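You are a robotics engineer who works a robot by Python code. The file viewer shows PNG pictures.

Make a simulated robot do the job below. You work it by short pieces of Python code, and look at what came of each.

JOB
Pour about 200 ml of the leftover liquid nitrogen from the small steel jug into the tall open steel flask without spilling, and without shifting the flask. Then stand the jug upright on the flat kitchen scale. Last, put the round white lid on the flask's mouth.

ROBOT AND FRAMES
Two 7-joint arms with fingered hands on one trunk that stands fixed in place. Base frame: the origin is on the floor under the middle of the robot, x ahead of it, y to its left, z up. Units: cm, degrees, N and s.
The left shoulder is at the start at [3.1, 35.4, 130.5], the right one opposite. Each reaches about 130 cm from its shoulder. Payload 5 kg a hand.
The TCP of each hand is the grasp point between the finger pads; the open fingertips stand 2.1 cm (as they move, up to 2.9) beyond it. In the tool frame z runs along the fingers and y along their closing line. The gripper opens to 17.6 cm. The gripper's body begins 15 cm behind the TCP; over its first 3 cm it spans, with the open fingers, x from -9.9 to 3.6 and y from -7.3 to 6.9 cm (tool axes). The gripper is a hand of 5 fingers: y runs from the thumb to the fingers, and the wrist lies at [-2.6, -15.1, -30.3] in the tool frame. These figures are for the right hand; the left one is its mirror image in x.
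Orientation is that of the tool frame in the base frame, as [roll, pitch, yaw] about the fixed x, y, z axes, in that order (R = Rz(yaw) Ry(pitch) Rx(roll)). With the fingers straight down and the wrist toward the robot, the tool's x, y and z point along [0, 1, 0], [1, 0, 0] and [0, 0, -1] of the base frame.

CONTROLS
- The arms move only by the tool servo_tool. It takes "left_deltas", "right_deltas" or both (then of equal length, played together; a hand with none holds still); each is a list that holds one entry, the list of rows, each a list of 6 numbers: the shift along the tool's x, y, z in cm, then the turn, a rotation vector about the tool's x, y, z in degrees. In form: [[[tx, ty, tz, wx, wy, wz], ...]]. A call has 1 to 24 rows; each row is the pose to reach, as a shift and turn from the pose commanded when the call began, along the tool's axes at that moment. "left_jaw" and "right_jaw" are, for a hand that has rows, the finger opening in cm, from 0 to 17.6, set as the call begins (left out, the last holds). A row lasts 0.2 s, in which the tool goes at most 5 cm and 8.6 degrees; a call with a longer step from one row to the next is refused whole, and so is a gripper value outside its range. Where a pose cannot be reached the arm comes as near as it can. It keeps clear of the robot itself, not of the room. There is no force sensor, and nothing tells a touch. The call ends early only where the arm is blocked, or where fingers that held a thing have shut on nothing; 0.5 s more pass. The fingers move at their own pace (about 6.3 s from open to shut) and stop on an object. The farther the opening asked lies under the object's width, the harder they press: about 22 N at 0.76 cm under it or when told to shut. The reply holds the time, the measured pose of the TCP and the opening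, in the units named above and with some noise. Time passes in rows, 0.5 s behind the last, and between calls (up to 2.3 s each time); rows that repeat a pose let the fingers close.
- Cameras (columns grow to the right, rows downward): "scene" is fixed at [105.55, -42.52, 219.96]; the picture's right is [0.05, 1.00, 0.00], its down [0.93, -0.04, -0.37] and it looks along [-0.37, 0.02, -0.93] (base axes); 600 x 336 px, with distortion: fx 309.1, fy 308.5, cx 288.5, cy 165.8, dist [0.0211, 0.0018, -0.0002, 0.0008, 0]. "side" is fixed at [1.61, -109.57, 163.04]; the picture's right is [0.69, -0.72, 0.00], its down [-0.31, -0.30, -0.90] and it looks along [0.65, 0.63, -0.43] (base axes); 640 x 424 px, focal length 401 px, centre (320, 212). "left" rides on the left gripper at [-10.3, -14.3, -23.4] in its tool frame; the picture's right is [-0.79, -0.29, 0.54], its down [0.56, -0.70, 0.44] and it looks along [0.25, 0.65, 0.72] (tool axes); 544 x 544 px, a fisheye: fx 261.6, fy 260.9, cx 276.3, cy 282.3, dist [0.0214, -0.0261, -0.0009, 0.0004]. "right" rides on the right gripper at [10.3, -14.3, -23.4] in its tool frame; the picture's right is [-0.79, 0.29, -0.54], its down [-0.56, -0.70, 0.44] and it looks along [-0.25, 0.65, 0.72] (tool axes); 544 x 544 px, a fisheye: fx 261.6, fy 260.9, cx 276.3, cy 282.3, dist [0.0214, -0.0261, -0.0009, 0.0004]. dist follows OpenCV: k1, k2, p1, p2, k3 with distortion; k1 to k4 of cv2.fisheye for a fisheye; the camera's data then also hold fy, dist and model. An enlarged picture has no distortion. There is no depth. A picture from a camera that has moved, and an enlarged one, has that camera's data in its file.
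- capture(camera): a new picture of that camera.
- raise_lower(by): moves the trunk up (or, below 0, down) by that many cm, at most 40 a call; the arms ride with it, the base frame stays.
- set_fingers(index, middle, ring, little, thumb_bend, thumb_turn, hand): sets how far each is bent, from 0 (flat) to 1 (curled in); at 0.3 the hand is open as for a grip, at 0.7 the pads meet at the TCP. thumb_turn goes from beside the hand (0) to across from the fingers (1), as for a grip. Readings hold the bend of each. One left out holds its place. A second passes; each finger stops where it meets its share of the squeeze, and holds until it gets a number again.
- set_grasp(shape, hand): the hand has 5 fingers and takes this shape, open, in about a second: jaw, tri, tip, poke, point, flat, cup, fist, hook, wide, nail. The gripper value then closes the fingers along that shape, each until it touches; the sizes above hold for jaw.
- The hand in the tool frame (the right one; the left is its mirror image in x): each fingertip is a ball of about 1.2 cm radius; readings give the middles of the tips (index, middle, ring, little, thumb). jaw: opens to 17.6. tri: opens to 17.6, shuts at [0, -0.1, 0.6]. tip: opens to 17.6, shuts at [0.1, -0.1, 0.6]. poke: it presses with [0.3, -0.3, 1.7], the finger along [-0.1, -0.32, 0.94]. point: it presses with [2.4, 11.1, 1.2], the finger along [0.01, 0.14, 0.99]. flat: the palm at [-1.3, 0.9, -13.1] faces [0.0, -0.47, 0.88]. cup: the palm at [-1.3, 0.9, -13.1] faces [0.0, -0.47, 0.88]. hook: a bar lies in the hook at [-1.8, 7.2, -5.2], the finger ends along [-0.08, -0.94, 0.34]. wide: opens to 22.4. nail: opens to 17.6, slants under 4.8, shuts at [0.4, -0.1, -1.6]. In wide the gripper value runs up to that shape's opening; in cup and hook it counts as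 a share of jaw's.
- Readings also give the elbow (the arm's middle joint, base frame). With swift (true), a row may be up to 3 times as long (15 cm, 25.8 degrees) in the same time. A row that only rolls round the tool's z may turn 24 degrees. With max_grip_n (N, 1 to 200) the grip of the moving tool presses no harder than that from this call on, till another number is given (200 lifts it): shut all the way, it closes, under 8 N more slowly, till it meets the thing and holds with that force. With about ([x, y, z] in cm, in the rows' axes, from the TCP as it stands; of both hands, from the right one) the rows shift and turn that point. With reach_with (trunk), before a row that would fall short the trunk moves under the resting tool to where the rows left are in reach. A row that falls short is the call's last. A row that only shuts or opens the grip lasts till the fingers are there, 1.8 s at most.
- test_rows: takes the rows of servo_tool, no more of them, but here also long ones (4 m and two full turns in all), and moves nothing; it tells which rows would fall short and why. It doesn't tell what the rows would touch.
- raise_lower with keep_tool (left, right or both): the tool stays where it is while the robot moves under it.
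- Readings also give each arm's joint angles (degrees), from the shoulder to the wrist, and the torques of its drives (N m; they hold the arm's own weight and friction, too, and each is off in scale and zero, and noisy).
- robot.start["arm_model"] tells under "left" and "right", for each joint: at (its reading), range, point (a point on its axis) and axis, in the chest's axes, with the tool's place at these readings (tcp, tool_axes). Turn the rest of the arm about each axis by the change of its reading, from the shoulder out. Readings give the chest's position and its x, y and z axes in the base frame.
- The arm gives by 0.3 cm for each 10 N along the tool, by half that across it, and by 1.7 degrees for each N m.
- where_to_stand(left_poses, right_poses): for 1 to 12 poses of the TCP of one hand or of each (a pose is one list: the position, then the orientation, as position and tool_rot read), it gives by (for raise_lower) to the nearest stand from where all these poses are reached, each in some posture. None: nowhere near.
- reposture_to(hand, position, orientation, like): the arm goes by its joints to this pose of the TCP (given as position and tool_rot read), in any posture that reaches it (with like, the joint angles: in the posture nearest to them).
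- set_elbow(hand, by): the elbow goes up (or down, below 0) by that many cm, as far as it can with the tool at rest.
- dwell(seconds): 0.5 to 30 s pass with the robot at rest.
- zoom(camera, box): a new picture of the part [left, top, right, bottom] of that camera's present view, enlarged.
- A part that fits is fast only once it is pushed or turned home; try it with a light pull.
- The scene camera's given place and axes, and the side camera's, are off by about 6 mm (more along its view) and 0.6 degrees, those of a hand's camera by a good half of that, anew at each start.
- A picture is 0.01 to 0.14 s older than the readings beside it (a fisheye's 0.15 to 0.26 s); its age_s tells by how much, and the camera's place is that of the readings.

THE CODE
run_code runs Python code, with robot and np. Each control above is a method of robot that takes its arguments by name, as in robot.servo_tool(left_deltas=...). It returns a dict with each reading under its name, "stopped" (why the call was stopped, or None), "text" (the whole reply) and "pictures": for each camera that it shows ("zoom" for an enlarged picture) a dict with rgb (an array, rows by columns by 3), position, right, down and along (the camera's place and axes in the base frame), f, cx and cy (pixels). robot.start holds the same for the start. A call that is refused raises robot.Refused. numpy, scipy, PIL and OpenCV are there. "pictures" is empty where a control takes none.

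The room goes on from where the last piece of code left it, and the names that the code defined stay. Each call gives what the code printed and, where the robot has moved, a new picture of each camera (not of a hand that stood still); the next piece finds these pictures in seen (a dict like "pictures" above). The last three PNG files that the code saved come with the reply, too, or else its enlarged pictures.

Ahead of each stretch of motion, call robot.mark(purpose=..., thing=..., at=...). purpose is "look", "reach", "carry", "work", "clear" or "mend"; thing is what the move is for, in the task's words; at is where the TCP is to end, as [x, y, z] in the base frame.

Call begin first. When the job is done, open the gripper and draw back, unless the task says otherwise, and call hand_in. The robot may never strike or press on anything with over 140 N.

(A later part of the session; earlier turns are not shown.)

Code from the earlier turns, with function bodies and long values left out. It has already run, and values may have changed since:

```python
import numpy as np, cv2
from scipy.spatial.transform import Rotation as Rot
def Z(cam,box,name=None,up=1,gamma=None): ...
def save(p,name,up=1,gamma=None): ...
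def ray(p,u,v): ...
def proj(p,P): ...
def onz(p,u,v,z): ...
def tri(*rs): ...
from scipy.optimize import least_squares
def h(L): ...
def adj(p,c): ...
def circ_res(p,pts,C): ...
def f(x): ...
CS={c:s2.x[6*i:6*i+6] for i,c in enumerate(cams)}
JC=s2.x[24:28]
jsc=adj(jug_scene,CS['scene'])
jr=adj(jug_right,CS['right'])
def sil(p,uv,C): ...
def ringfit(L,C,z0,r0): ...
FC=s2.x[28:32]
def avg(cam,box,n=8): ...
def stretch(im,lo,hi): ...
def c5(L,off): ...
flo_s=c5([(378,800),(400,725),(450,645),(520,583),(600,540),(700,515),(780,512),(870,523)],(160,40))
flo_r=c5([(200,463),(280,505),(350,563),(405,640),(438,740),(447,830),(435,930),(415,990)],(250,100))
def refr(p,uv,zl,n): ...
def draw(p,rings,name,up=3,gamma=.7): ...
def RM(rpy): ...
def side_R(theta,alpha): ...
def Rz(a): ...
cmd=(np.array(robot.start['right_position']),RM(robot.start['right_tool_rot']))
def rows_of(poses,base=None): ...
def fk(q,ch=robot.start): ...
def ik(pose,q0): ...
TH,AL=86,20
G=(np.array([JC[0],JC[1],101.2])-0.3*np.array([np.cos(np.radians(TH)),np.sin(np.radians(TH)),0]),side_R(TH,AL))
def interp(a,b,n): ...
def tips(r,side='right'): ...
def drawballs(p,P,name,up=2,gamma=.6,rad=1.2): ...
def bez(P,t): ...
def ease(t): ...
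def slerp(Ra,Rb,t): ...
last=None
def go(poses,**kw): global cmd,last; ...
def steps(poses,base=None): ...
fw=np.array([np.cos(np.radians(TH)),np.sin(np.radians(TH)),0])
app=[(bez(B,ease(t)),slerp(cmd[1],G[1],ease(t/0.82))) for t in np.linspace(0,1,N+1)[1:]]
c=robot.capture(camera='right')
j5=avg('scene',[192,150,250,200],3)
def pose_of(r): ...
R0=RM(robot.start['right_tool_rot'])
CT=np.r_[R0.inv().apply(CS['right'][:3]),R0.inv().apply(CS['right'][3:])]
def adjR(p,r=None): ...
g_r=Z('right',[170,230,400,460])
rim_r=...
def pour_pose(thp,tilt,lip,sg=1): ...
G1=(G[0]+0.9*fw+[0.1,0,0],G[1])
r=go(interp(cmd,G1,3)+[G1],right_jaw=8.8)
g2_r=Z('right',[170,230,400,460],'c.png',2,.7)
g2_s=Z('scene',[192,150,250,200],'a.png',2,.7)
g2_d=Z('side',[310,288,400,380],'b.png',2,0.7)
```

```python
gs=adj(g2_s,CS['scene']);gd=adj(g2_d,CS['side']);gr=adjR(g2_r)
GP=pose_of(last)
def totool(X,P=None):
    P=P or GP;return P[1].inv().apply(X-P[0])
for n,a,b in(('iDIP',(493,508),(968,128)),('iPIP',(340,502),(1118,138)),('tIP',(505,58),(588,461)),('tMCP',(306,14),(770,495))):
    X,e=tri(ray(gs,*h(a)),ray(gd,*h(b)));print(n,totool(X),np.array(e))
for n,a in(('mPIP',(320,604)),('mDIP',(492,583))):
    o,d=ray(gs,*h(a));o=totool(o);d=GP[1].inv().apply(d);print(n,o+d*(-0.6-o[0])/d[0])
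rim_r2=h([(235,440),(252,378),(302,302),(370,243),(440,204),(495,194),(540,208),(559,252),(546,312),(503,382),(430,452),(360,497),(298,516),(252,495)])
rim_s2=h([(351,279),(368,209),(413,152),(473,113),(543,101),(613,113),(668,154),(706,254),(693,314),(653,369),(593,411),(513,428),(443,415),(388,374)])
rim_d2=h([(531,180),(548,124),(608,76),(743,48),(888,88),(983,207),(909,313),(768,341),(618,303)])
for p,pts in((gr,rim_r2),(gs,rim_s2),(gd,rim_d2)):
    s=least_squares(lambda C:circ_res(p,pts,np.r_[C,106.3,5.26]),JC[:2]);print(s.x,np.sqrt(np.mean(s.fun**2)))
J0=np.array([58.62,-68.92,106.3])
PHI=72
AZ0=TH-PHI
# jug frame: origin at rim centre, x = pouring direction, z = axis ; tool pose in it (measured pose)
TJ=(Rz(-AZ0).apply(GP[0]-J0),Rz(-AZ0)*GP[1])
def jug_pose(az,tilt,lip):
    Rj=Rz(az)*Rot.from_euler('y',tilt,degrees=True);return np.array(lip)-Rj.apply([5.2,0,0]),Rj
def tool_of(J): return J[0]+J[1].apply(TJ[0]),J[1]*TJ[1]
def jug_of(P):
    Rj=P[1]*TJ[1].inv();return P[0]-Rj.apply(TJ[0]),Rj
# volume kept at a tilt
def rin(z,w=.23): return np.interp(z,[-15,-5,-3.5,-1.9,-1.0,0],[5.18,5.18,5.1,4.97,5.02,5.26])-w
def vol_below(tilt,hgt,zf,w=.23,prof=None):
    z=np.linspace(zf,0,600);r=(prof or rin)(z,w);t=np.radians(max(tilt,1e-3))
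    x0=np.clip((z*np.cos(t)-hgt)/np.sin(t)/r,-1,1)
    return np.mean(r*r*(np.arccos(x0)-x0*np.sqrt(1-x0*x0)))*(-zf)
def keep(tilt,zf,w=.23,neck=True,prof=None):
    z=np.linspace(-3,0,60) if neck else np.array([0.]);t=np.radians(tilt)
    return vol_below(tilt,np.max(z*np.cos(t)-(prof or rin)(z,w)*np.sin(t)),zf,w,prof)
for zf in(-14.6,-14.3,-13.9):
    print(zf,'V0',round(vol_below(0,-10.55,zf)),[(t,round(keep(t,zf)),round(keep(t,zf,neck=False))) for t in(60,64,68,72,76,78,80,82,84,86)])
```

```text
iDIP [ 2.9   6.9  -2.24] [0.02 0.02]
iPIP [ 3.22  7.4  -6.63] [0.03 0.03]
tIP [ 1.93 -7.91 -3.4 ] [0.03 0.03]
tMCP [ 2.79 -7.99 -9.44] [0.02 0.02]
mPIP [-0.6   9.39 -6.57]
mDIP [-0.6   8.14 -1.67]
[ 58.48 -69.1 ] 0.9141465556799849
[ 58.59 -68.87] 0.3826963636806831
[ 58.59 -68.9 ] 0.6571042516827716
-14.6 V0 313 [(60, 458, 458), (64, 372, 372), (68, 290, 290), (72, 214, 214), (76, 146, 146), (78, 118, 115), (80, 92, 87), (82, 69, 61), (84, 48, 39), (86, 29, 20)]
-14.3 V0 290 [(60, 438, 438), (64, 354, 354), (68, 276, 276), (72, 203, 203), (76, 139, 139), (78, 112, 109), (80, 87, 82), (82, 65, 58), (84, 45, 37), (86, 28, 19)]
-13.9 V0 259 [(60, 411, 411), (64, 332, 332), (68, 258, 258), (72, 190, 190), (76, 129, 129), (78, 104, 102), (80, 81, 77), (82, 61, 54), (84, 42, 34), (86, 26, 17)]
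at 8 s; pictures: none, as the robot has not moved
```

```python
def chain(P,rad,n=5):
    P=np.array(P,float);rad=np.broadcast_to(rad,len(P));out=[]
    for i in range(len(P)-1):
        for t in np.linspace(0,1,n): out.append(np.r_[P[i]*(1-t)+P[i+1]*t,rad[i]*(1-t)+rad[i+1]*t])
    return np.array(out)
BODY=np.concatenate([chain([[x,4.8,-13.8],[x*.7-.8,-8,-21]],[2.2,3]) for x in(2,-1.5,-5,-8)]+[chain([[-2.6,-9,-22],[-2.6,-15.1,-30.3]],[5,7]),chain([[10.3,-14.3,-23.4],[0,-11,-25]],[2.2,1.5])])
HAND=np.concatenate([chain([[1.1,5.93,.7],[1.6,6.9,-2.2],[1.9,7.4,-6.6],[2.3,5.2,-13.8]],[1.3,1.7,1.8,1.7]),
 chain([[-1.87,6.06,.71],[-1.8,8.1,-1.7],[-1.7,9.4,-6.6],[-1.5,6,-13.5]],[1.3,1.7,1.8,1.7]),
 chain([[-4.8,5.94,.06],[-4.8,7.5,-2.4],[-4.9,8.3,-7],[-5,5,-13.8]],[1.3,1.7,1.8,1.7]),
 chain([[-7.4,6.16,-2.07],[-7.6,6.8,-4.5],[-7.9,6.8,-8.5],[-8.4,3.5,-14.5]],[1.3,1.7,1.8,1.7]),
 chain([[0,-6.15,.5],[.5,-7.9,-3.4],[1.2,-8,-9.4],[1.5,-6,-18]],[1.4,2,2,2.7]),BODY])
aa=np.linspace(0,2*np.pi,48,endpoint=False)
JUGP=np.array([[5.22*np.cos(a),5.22*np.sin(a),z,0] for a in aa for z in np.linspace(-14.9,0,16)])
ha=np.radians(124.5-AZ0);hv=np.array([np.cos(ha),np.sin(ha),0])
JUGP=np.r_[JUGP,chain([hv*5+[0,0,-2],hv*10+[0,0,-2],hv*10+[0,0,-12],hv*5+[0,0,-12]],.7)]
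fp=chain([[6.1,124.1,0],[6.8,124.6,0],[7.45,124.4,0],[7.85,121.8,0],[10.75,101,0],[10.6,91.4,0]],0,40)[:,:2]
def flask_clear(S):
    r=np.linalg.norm(S[:,:2]-FC[:2],axis=1);d=np.linalg.norm(np.c_[r,S[:,2]][:,None]-fp[None],axis=2).min(1)
    ins=(S[:,2]<124.4)&(r<np.interp(S[:,2],[91,101,124.4],[10.6,10.75,7.45]))
    return (np.where(ins,-d,d)-S[:,3]).min()
def place(S,P): return np.c_[P[0]+P[1].apply(S[:,:3]),S[:,3]]
def clr(J): return round(flask_clear(place(JUGP,J)),1),round(flask_clear(place(HAND,tool_of(J))),1)
AZ=8;dv=np.array([np.cos(np.radians(AZ)),np.sin(np.radians(AZ)),0])
from scipy.interpolate import PchipInterpolator
lipf=PchipInterpolator([0,15,32,50,63,80,90],[[-11,140],[-7.5,138.5],[-4.5,136],[-2.6,133],[-1.9,131.4],[-1.6,130.3],[-1.6,130.2]])
def pourJ(t):
    b,z=lipf(t);return jug_pose(AZ,t,np.r_[FC[:2],z]+b*dv)
for t in(0,10,20,32,40,50,60,65,70,75,80,85): print(t,clr(pourJ(t)),tool_of(pourJ(t))[0],place(np.array([[-2.6,-15.1,-30.3,0]]),tool_of(pourJ(t)))[0,:3])
Js=jug_of(cmd);Je=pourJ(32)
Bj=[Js[0],Js[0]+[0,0,26],Je[0]+[0,-22,5],Je[0]]
N=24
carry=[]
for t in np.linspace(0,1,N+1)[1:]:
    s=ease(t);carry.append((bez(Bj,s),slerp(Js[1],Je[1],ease((t-.42)/.58))))
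cp=[tool_of(J) for J in carry]
print(steps(cp))
for J,P in zip(carry,cp): print(P[0],clr(J))
print(robot.test_rows(right_deltas=[rows_of(cp[1::2]+[tool_of(pourJ(t)) for t in range(37,88,5)])])['text'])
```

```text
0 (np.float64(3.6), np.float64(5.5)) [ 44.15 -35.16 134.82] [ 24.1  -61.37 142.81]
10 (np.float64(3.6), np.float64(4.5)) [ 45.74 -34.94 134.8 ] [ 27.42 -60.91 146.75]
20 (np.float64(3.7), np.float64(3.6)) [ 47.13 -34.75 134.63] [ 31.19 -60.38 150.17]
32 (np.float64(3.7), np.float64(2.6)) [ 48.6  -34.54 134.16] [ 36.27 -59.66 153.39]
40 (np.float64(3.6), np.float64(2.1)) [ 49.38 -34.43 133.77] [ 39.86 -59.16 155.  ]
50 (np.float64(3.5), np.float64(1.0)) [ 50.25 -34.31 133.36] [ 44.57 -58.5  156.5 ]
60 (np.float64(3.6), np.float64(0.5)) [ 51.   -34.2  133.28] [ 49.44 -57.81 157.63]
65 (np.float64(3.8), np.float64(0.5)) [ 51.32 -34.16 133.4 ] [ 51.88 -57.47 158.08]
70 (np.float64(4.1), np.float64(0.6)) [ 51.66 -34.11 133.57] [ 54.35 -57.12 158.39]
75 (np.float64(4.3), np.float64(0.8)) [ 52.01 -34.06 133.79] [ 56.85 -56.77 158.57]
80 (np.float64(4.7), np.float64(1.2)) [ 52.35 -34.01 134.14] [ 59.32 -56.42 158.68]
85 (np.float64(5.1), np.float64(1.7)) [ 52.71 -33.96 134.58] [ 61.78 -56.08 158.69]
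(np.float64(3.2571895291358848), np.float64(3.499340227099505))
[ 59.09 -68.36 101.59] (np.float64(16.6), np.float64(22.7))
[ 59.08 -68.34 102.72] (np.float64(16.6), np.float64(22.7))
[ 59.05 -68.29 104.47] (np.float64(16.6), np.float64(22.8))
[ 58.97 -68.16 106.74] (np.float64(16.5), np.float64(23.0))
[ 58.82 -67.9  109.39] (np.float64(16.3), np.float64(23.2))
[ 58.58 -67.47 112.31] (np.float64(16.4), np.float64(23.2))
[ 58.24 -66.83 115.37] (np.float64(16.3), np.float64(23.0))
[ 57.8  -65.93 118.44] (np.float64(16.0), np.float64(22.5))
[ 57.25 -64.76 121.43] (np.float64(15.5), np.float64(21.7))
[ 56.62 -63.29 124.24] (np.float64(14.7), np.float64(20.6))
[ 55.9  -61.54 126.78] (np.float64(13.8), np.float64(19.2))
[ 55.07 -59.51 129.  ] (np.float64(12.8), np.float64(17.6))
[ 54.17 -57.25 130.87] (np.float64(11.8), np.float64(16.0))
[ 53.26 -54.77 132.35] (np.float64(10.4), np.float64(14.2))
[ 52.37 -52.14 133.47] (np.float64(8.7), np.float64(12.3))
[ 51.53 -49.42 134.23] (np.float64(7.2), np.float64(10.4))
[ 50.79 -46.68 134.69] (np.float64(5.9), np.float64(8.6))
[ 50.16 -44.   134.89] (np.float64(4.9), np.float64(7.1))
[ 49.64 -41.48 134.89] (np.float64(4.2), np.float64(5.6))
[ 49.24 -39.21 134.76] (np.float64(3.8), np.float64(4.4))
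[ 48.94 -37.29 134.56] (np.float64(3.7), np.float64(3.6))
[ 48.75 -35.81 134.36] (np.float64(3.6), np.float64(3.1))
[ 48.63 -34.87 134.21] (np.float64(3.6), np.float64(2.7))
[ 48.6  -34.54 134.16] (np.float64(3.7), np.float64(2.6))
every row is in reach
right fingertips at the last pose, as now bent (base frame): [[53.9, -34.7, 128.8], [51.2, -36.1, 128.8], [48.9, -38.0, 129.4], [47.6, -41.0, 129.9], [51.9, -31.7, 140.4]]
at 8 s; pictures: scene, side
```

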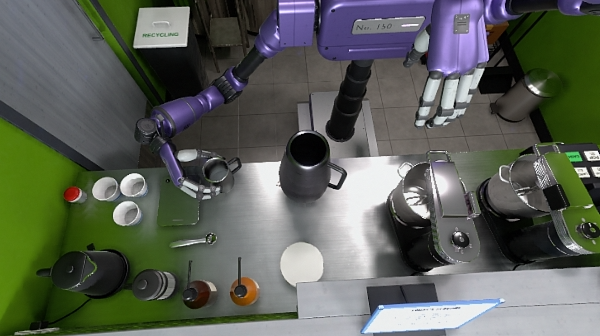

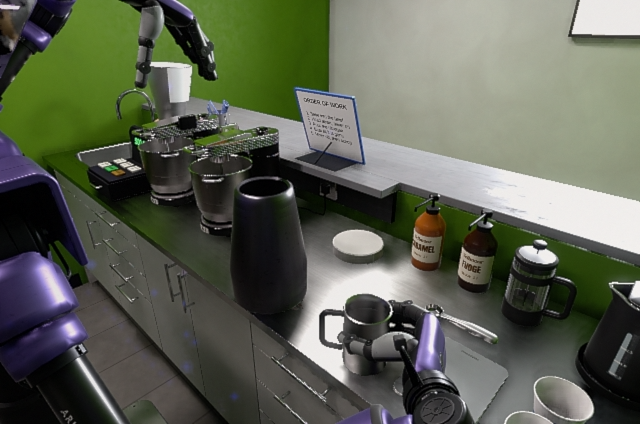

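```python
lipf=PchipInterpolator([0,15,32,50,63,72,80,90],[[-11,140],[-7.5,138.7],[-4.5,136.4],[-2.6,134],[-1.9,132.5],[-1.7,131.6],[-1.6,130.8],[-1.6,130.2]])
robot.mark(purpose='carry',thing='small steel jug',at=list(map(float,tool_of(pourJ(32))[0])))
r=go([(cmd[0]+[0,0,z],cmd[1]) for z in(0.5,1.7,3.4,5.0,6.0)])
print(r['right_fingertips'],r['right_bend'],r['right_joint torques'])
g3_r=Z('right',[170,230,400,460],'c.png',2,.7)
g3_s=Z('scene',[188,145,246,195],'a.png',2,.7)
g3_d=Z('side',[310,268,400,360],'b.png',2,0.7)
```

```text
t 9.9 stopped None pos [58.91, -68.48, 107.26] err [-0.18 -0.12  0.06] [-0.38  0.27 -0.24] open 9.21 q [8.5, 40.0, 45.0, 90.4, 101.1, -95.2, 18.9] elbow [9.95, -69.48, 94.65]
[[0.99, 5.71, 0.69], [-2.03, 5.94, 0.72], [-4.81, 5.76, 0.12], [-7.45, 5.64, -2.17], [0.01, -6.36, 0.54]] [0.5, 0.49, 0.5, 0.52, 0.49, 1.0] [37.81, 57.25, 18.38, 21.08, 8.73, 4.91, -0.05]
at 10 s; pictures: scene, right, side, c.png, a.png, b.png
```

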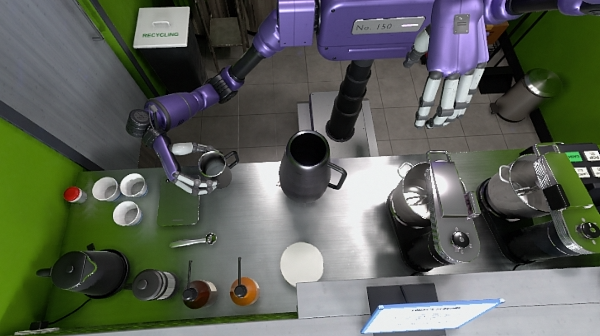

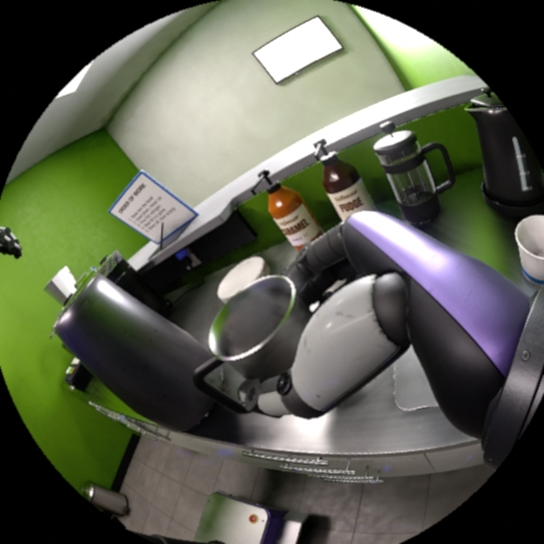

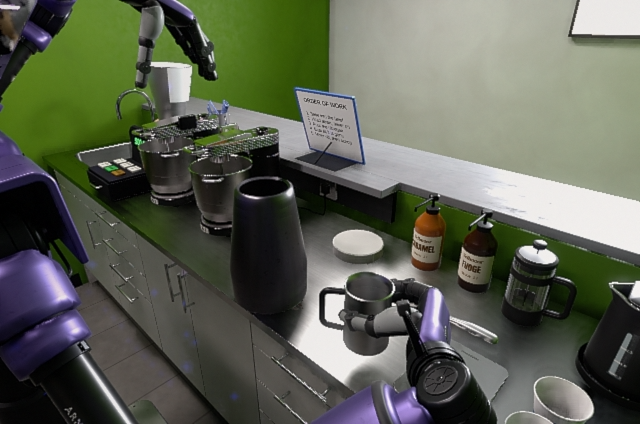

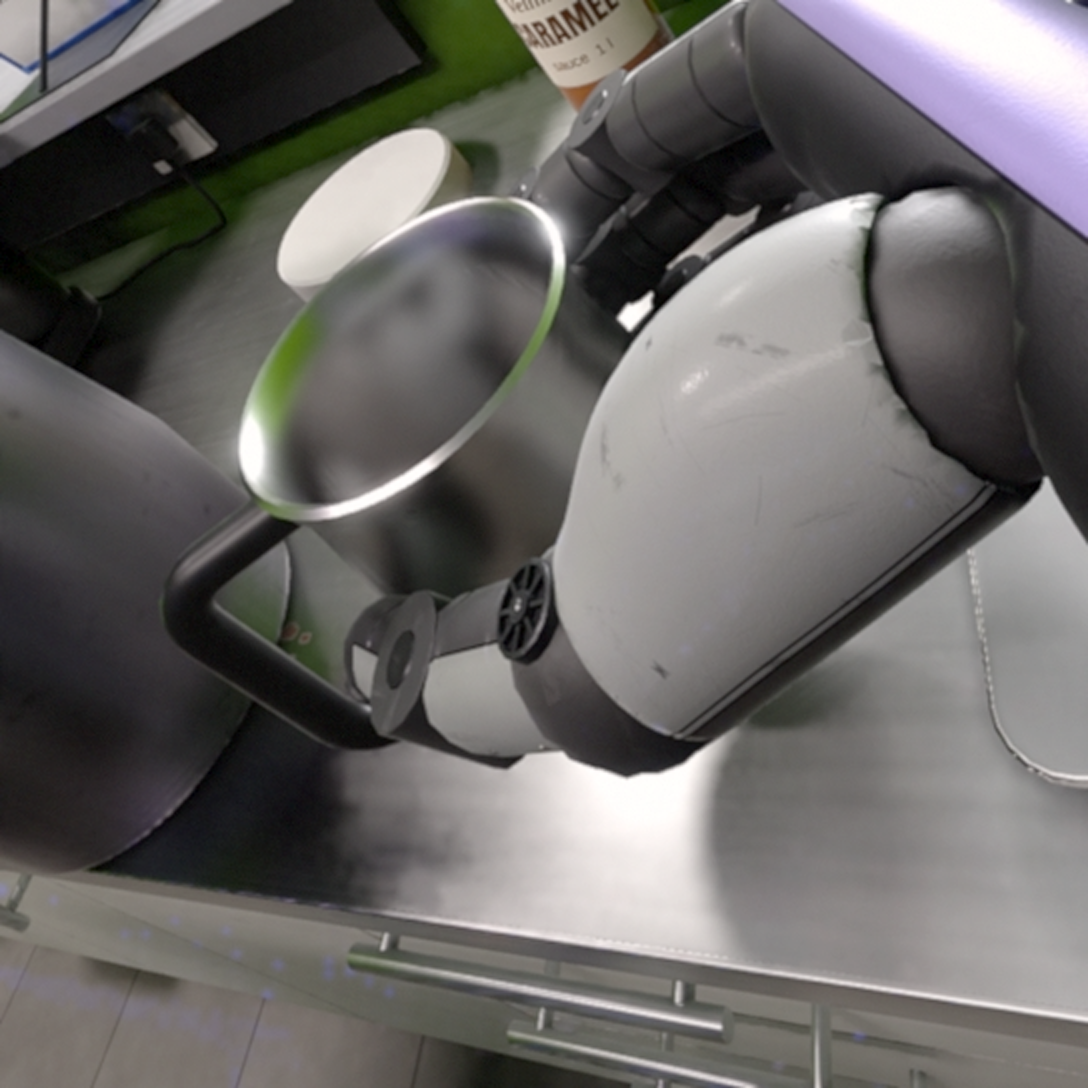

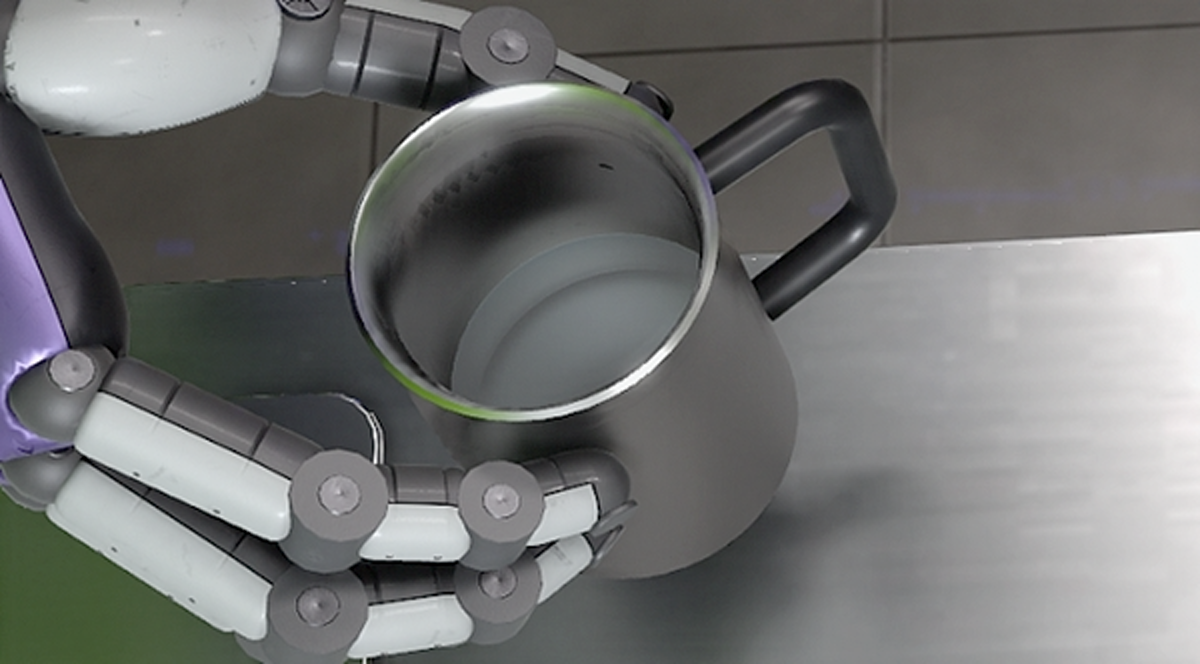

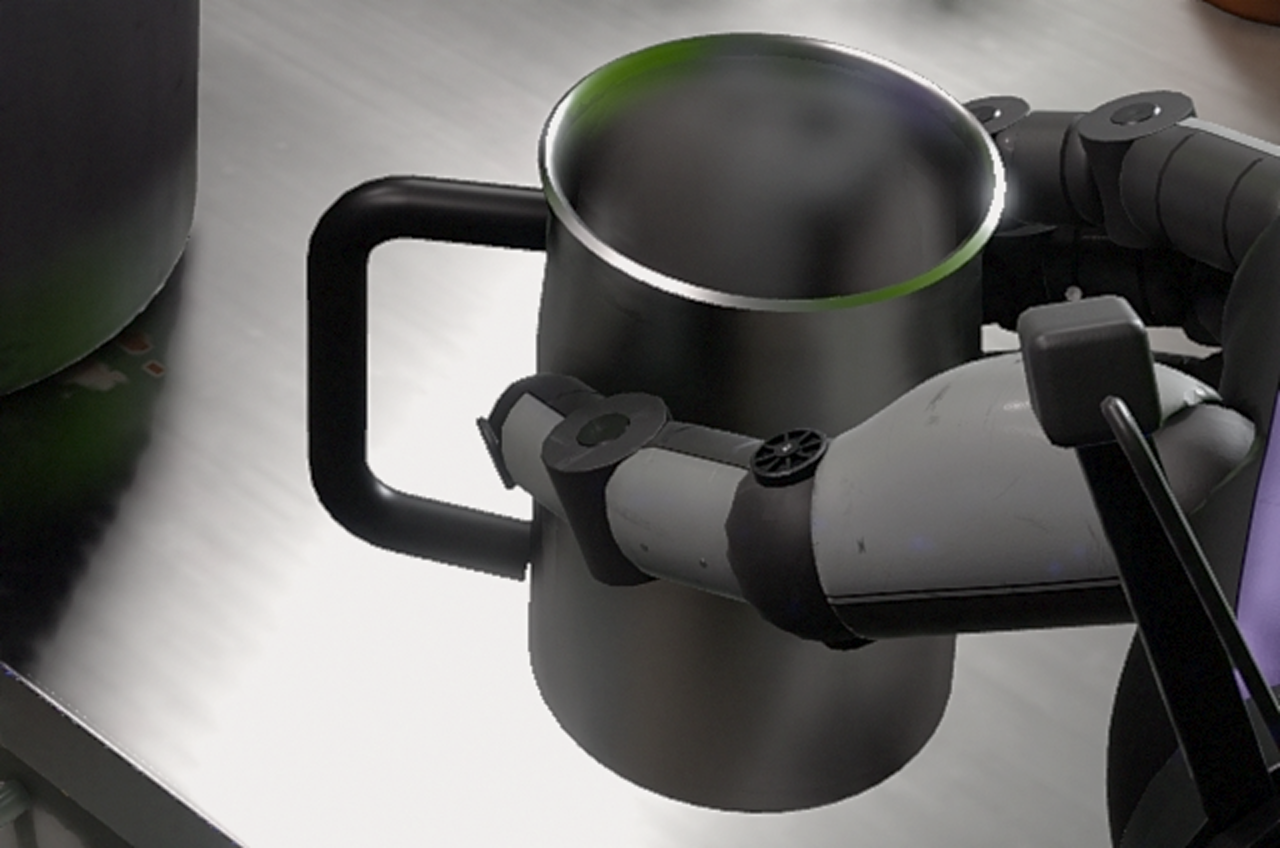

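```python
g3_read=last
Js=jug_of(cmd);Je=pourJ(33)
Bj=[Js[0],Js[0]+[0,1,20],Je[0]+[0,-22,5],Je[0]]
N=20
carry=[(bez(Bj,ease(t)),slerp(Js[1],Je[1],ease((t-.35)/.65))) for t in np.linspace(0,1,N+1)[1:]]
cp=[tool_of(J) for J in carry]
mc=min(min(clr(J)) for J in carry);print(steps(cp),mc)
t=robot.test_rows(right_deltas=[rows_of(cp)])['text'];print(t)
if 'every row' in t and mc>2:
    r=go(cp)
    print(r['right_fingertips'],r['right_joint torques'])
def around(cam,X,w,hh=None,n=1):
    p=robot.capture(camera=cam)['pictures'][cam];u,v=proj(adjR(p) if cam=='right' else adj(p,CS[cam]),X)[0];hh=hh or w
    H,W=p['rgb'].shape[:2]
    q=avg(cam,[int(max(0,u-w)),int(max(0,v-hh)),int(min(W,u+w)),int(min(H,v+hh))],n)
    return adjR(q) if cam=='right' else adj(q,CS[cam])
Jm=jug_of(pose_of(last));p33_read=last
p33_s=around('scene',Jm[0],40,30,4);save(p33_s,'a.png',2,.7)
p33_r=Z('right',[170,230,400,460],'c.png',2,.7)
p33_d=around('side',Jm[0]+[0,0,-7],60,55);save(p33_d,'b.png',2,.7)
```

```text
(np.float64(3.49716078829355), np.float64(3.875564637391334)) 2.9
every row is in reach
right fingertips at the last pose, as now bent (base frame): [[53.7, -34.7, 132.0], [52.2, -36.0, 129.7], [50.7, -37.6, 128.0], [49.2, -40.6, 127.2], [43.2, -32.9, 137.5]]
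t 15.3 stopped None pos [48.26, -34.76, 134.41] err [-0.44 -0.23 -0.13] [-0.14  0.1  -0.08] open 9.21 q [25.9, 79.3, 20.0, 131.6, 115.8, -80.3, 99.2] elbow [9.48, -84.66, 124.59]
[[1.09, 5.68, 0.7], [-1.91, 6.03, 0.67], [-4.89, 5.77, 0.04], [-7.45, 5.64, -2.17], [0.04, -6.16, 0.49]] [32.23, 37.87, 25.32, -14.11, 0.29, 7.08, -0.03]
at 15 s; pictures: scene, right, side, a.png, c.png, b.png
```

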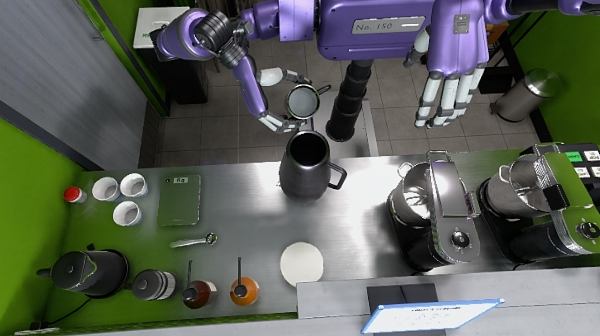

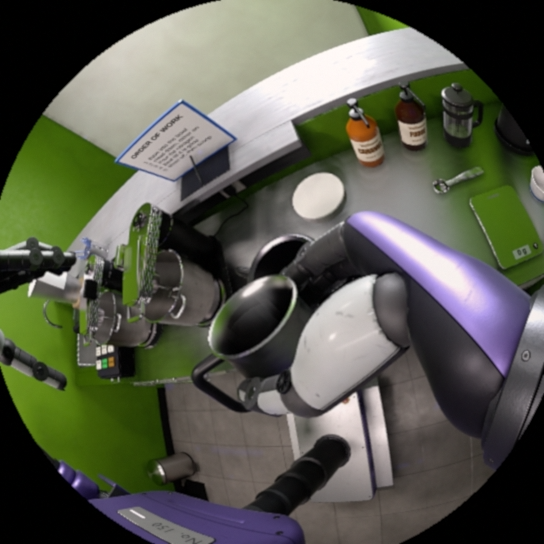

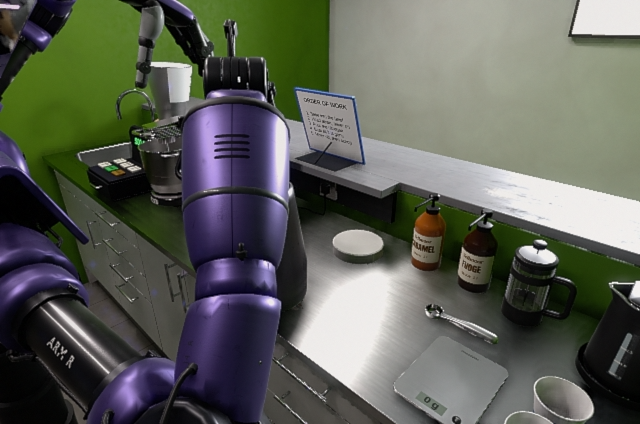

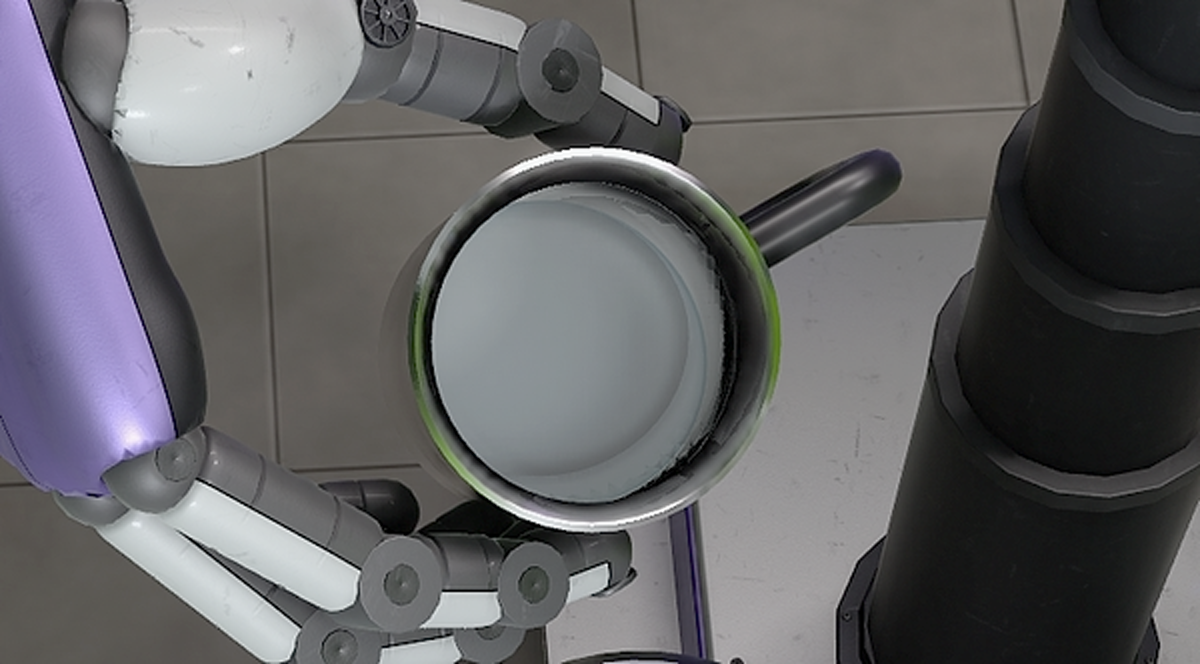

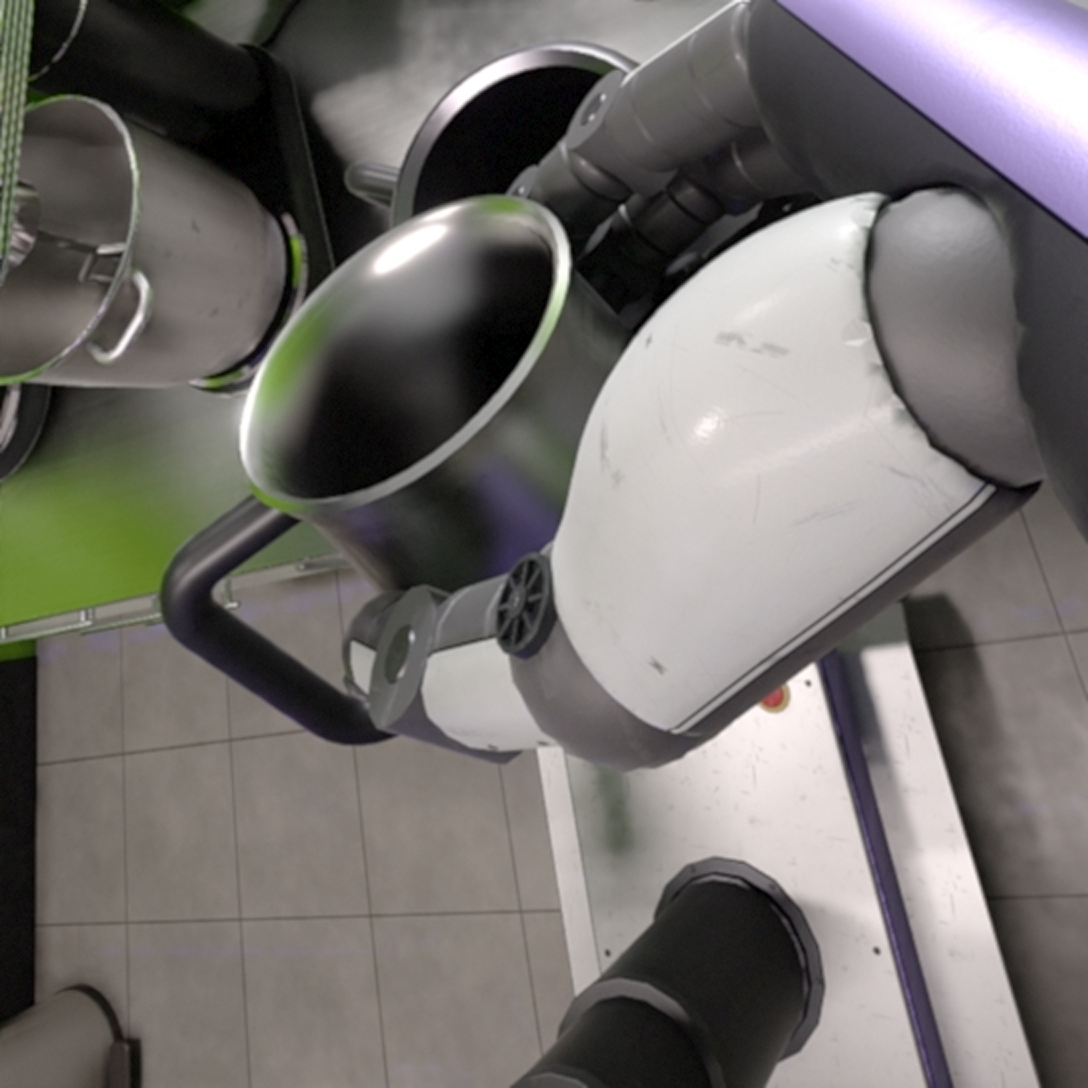

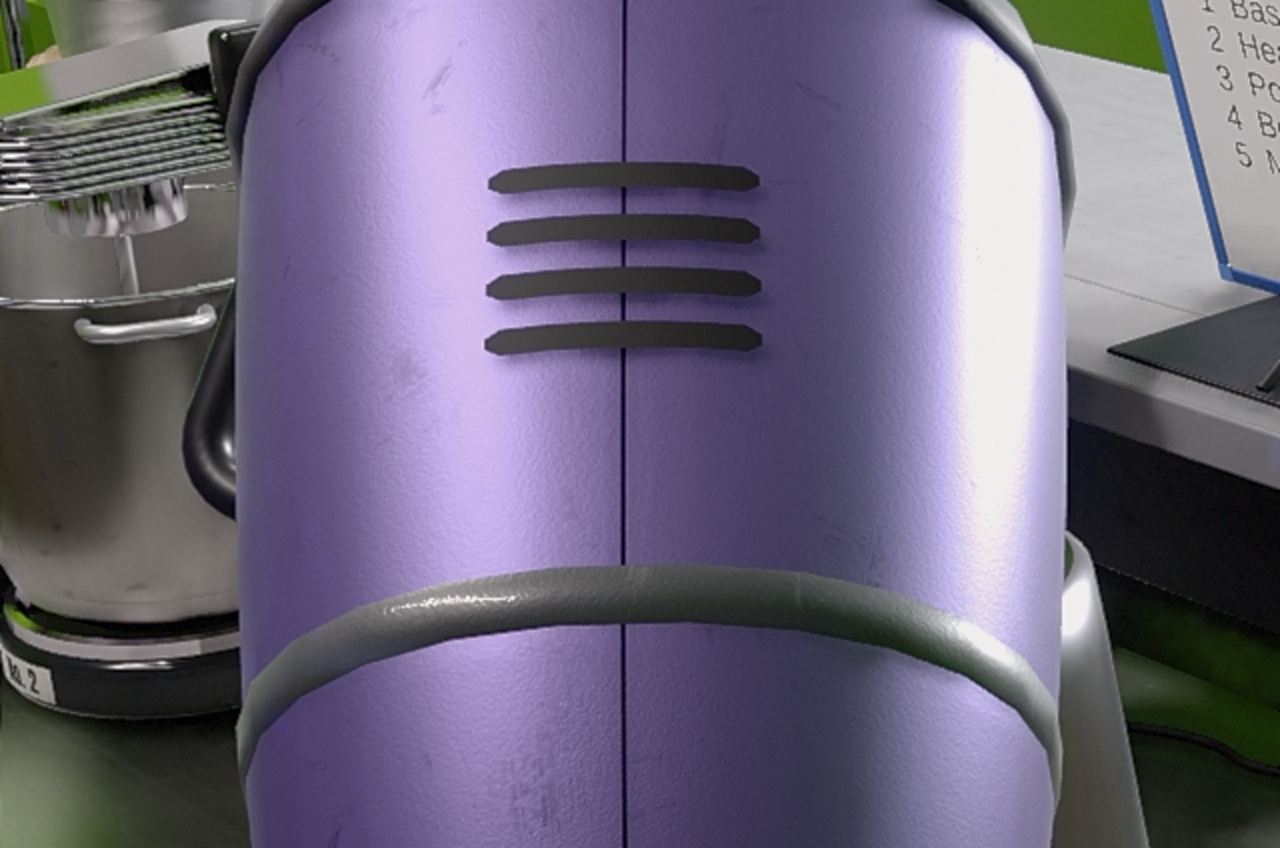

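```python
p33_s=around('scene',Jm[0]+[0,1.5,0],30,24,6);save(stretch(p33_s['rgb'][30:310,140:500],10,170),'a.png',4)
p33_l=around('left',Jm[0]+[-3,0,-6],75,75,2);save(p33_l,'b.png',2,.6)
p33_r=adjR(avg('right',[185,265,335,415],2));save(p33_r,'c.png',2,.6)
```

```text
at 15 s; pictures: a.png, b.png, c.png
```

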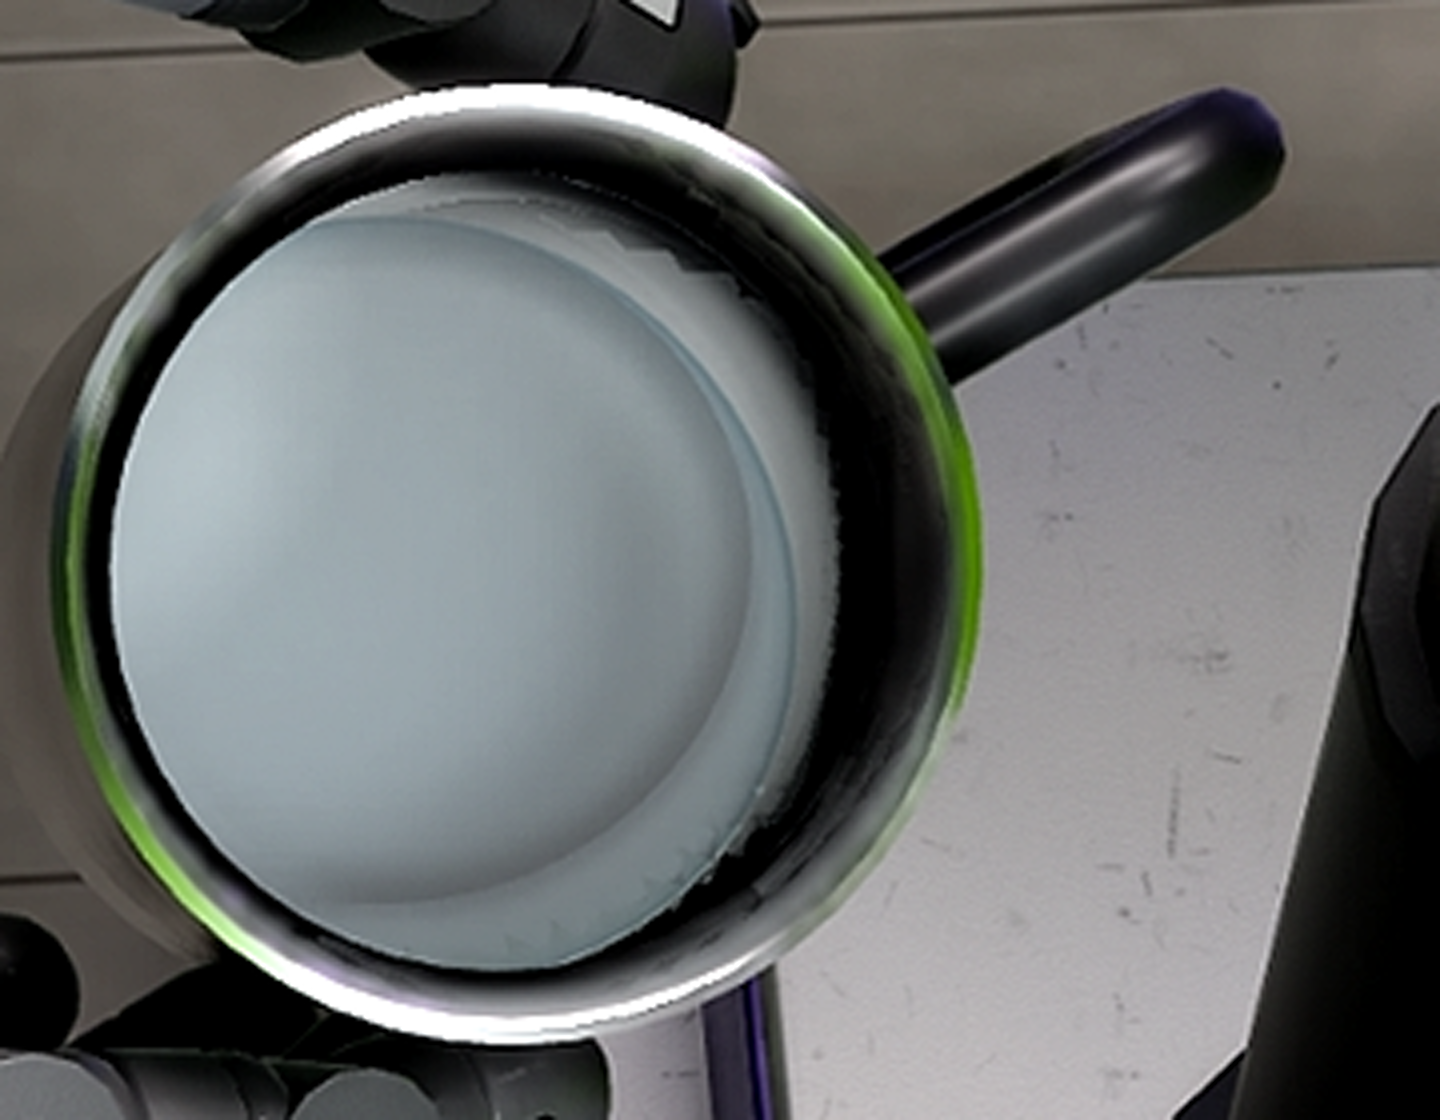

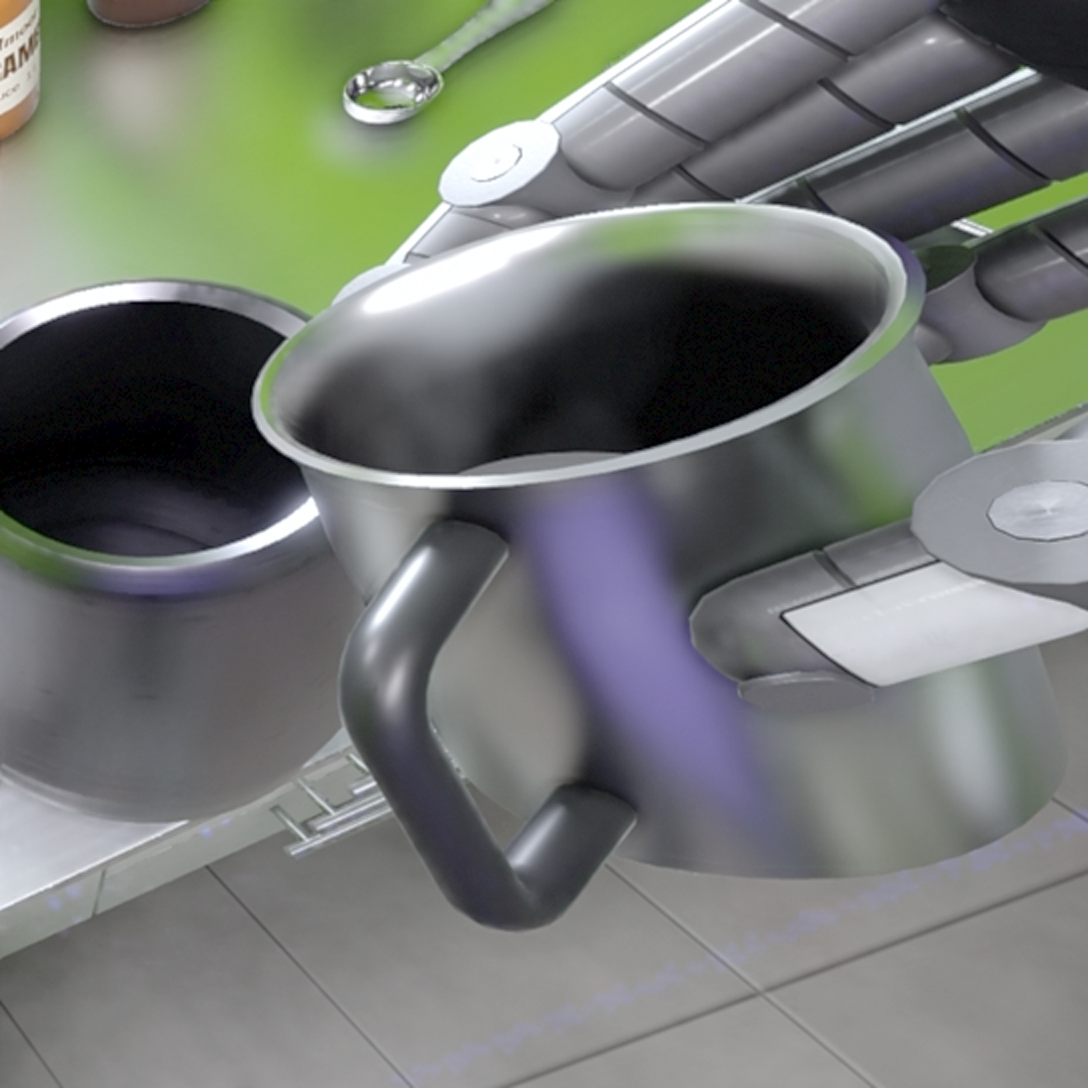

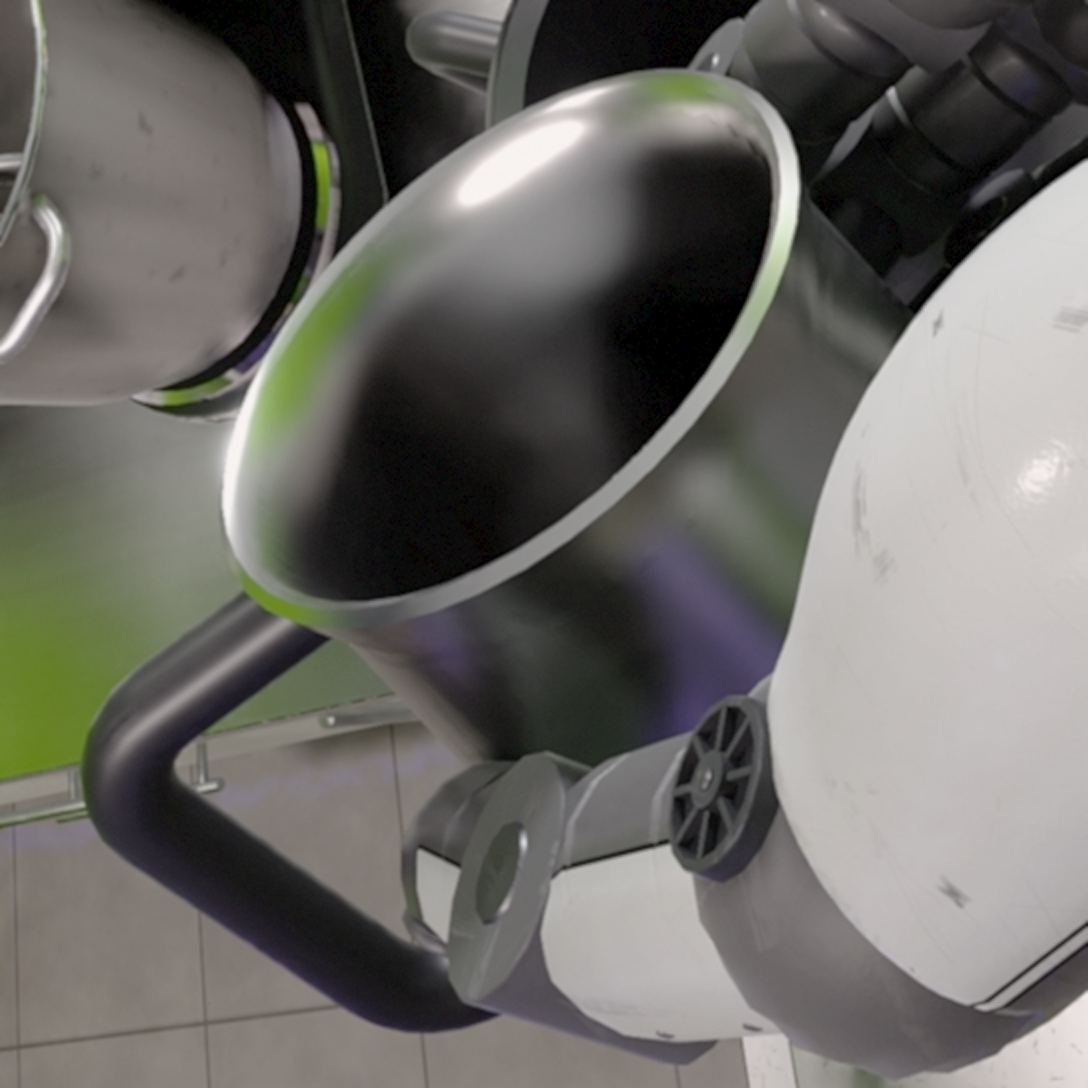

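```python
def c4(L,off): return (np.array(L,float)-1.5)/4+off
o=(140,30)
D33=dict(rim=[(p33_s,c4([(50,570),(75,400),(140,275),(270,155),(400,98),(530,83),(680,107),(800,182),(900,290),(960,410),(984,560),(960,730),(880,870),(770,968),(650,1025),(500,1046),(340,1012),(210,935),(110,805),(65,690)],o)),
 (p33_l,h([(252,405),(275,350),(340,300),(450,247),(570,215),(700,202),(820,210),(895,238),(926,287),(905,335),(840,388),(740,435),(620,470),(460,489),(340,476),(275,447)])),
 (p33_r,h([(222,500),(240,410),(300,303),(390,200),(490,128),(590,83),(680,69),(750,88),(790,135),(802,200),(780,290),(730,380),(650,470),(560,545),(450,605),(340,629),(270,610),(232,560)]))],
 base=[(p33_s,c4([(130,283),(50,370),(5,470),(10,760),(60,860),(170,950)],o)),(p33_l,h([(620,857),(700,873),(820,879),(940,864),(1020,830),(1065,775),(470,780),(520,812)]))])
neck33=c4([(440,177),(330,215),(210,297),(135,430),(112,570),(135,720),(210,848),(300,920),(420,965),(510,972)],o)
liq33=c4([(330,220),(400,216),(500,230),(600,277),(690,357),(760,465),(795,590),(790,700),(755,805),(700,875),(620,937)],o)
flo33=c4([(690,370),(735,455),(752,550),(735,660),(680,760),(600,835),(500,885),(380,904)],o)
liq33l=h([(465,472),(510,457),(570,452),(620,455)])
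def injug(p,J):
    q=dict(p);Ri=J[1].inv();q['position']=Ri.apply(np.array(p['position'])-J[0])
    for k in('right','down','along'): q[k]=Ri.apply(np.array(p[k]))
    return q
def Jx(J,x): return J[0]+x[:3],J[1]*Rot.from_rotvec(np.radians([x[3],x[4],0]))
def tiltaz(J):
    a=J[1].apply([0,0,1]);return round(np.degrees(np.arccos(a[2])),2),round(np.degrees(np.arctan2(a[1],a[0])),1)
def fitjug(D,J,free=True):
    ids=list(dict.fromkeys([id(p) for p,_ in D['rim']]))
    def off(p,x): i=ids.index(id(p));return adj(p,np.r_[x[5+3*i:8+3*i],0,0,0])
    def f(x):
        K=Jx(J,x)
        return np.concatenate([circ_res(injug(off(p,x),K),pts,np.array([0,0,0,5.26])) for p,pts in D['rim']]+[circ_res(injug(off(p,x),K),pts,np.array([0,0,-14.68,5.11])) for p,pts in D.get('base',[])]+[x[5:]/.2])
    s=least_squares(f,np.zeros(5+3*len(ids)),loss='soft_l1')
    K=Jx(J,s.x);print('fit',K[0],tiltaz(K),'d',s.x[:5],'offs',s.x[5:],'rms',np.sqrt(np.mean(s.fun**2)).round(2))
    return K,[off(p,s.x) for p,_ in D['rim']]
print(Jm[0],tiltaz(Jm))
J33,(qs,ql,qr)=fitjug(D33,Jm)
for i in range(3): fitjug(dict(rim=D33['rim'][i:i+1],base=D33['base'][i:i+1]),Jm)
print('at grasp, right cam only');fitjug(dict(rim=[(gr,rim_r2)]),jug_of(GP))
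print('neck',ringfit([(injug(qs,J33),neck33)],np.zeros(2),-2,4.7))
def lres(x):
    P=np.array([onz(qs,*uv,x[0]) for uv in liq33]+[onz(ql,*uv,x[0]) for uv in liq33l]);Q=J33[1].inv().apply(P-J33[0]);return np.hypot(Q[:,0],Q[:,1])-x[1]
s=least_squares(lres,[130,4.8]);zl=s.x[0];print('liq',s.x,s.fun,'axis level',(zl-J33[0][2])/np.cos(np.radians(tiltaz(J33)[0])))
for n in(1,1.2,1.33,1.45,1.5):
    R=[refr(qs,uv,zl,n) for uv in flo33];R=[(J33[1].inv().apply(o_-J33[0]),J33[1].inv().apply(d)) for o_,d in R]
    R0_=[refr(jsc,uv,95.86,n) for uv in flo_s]+[refr(jr,uv,95.86,n) for uv in flo_r];R0_=[(o_-JC[:3],d) for o_,d in R0_]
    for RR in(R,R+R0_):
        s=least_squares(lambda x:[np.linalg.norm((o_+d*(x[0]-o_[2])/d[2])[:2])-x[1] for o_,d in RR],[-14,4.8]);print(n,s.x,np.sqrt(np.mean(s.fun**2)).round(3),end=' | ')
    print()
```

```text
[ 50.8  -34.78 138.96] (np.float64(33.12), np.float64(8.1))
fit [ 50.9  -34.98 139.01] (np.float64(32.64), np.float64(5.1)) d [ 0.1  -0.2   0.05  1.6  -0.51] offs [-0.15 -0.02 -0.23  0.05 -0.07  0.06  0.08  0.1   0.1 ] rms 0.75
fit [ 51.16 -34.97 139.41] (np.float64(32.63), np.float64(5.0)) d [ 0.37 -0.2   0.45  1.66 -0.52] offs [-0.  0.  0.] rms 0.55
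fit [ 50.85 -34.89 138.97] (np.float64(32.58), np.float64(5.6)) d [ 0.05 -0.11  0.01  1.36 -0.55] offs [0. 0. 0.] rms 0.58
fit [ 50.84 -35.05 138.85] (np.float64(32.58), np.float64(4.1)) d [ 0.04 -0.27 -0.11  2.16 -0.59] offs [-0.  0. -0.] rms 0.7
at grasp, right cam only
fit [ 58.52 -69.08 106.27] (np.float64(0.7), np.float64(-37.6)) d [-0.1  -0.16 -0.03  0.55  0.44] offs [-0. -0. -0.] rms 0.76
neck (array([-1.86,  4.46]), np.float64(0.6643065076245787))
liq [130.4    4.72] [ 0.07  0.06  0.08  0.04 -0.03 -0.05 -0.04 -0.04 -0.01 -0.05 -0.05 -0.05
  0.04  0.03 -0.01] axis level -10.223452059852466
1 [-6.51  3.62] 0.146 | 1 [-11.52   4.13] 0.218 | 
1.2 [-15.72   4.82] 0.135 | 1.2 [-12.84   4.47] 0.129 | 
1.33 [-13.93   4.68] 0.008 | 1.33 [-13.71   4.65] 0.087 | 
1.45 [-12.67   4.56] 0.051 | 1.45 [-14.23   4.74] 0.119 | 
1.5 [-12.35   4.53] 0.068 | 1.5 [-14.28   4.74] 0.148 |
at 15 s; pictures: none, as the robot has not moved
```

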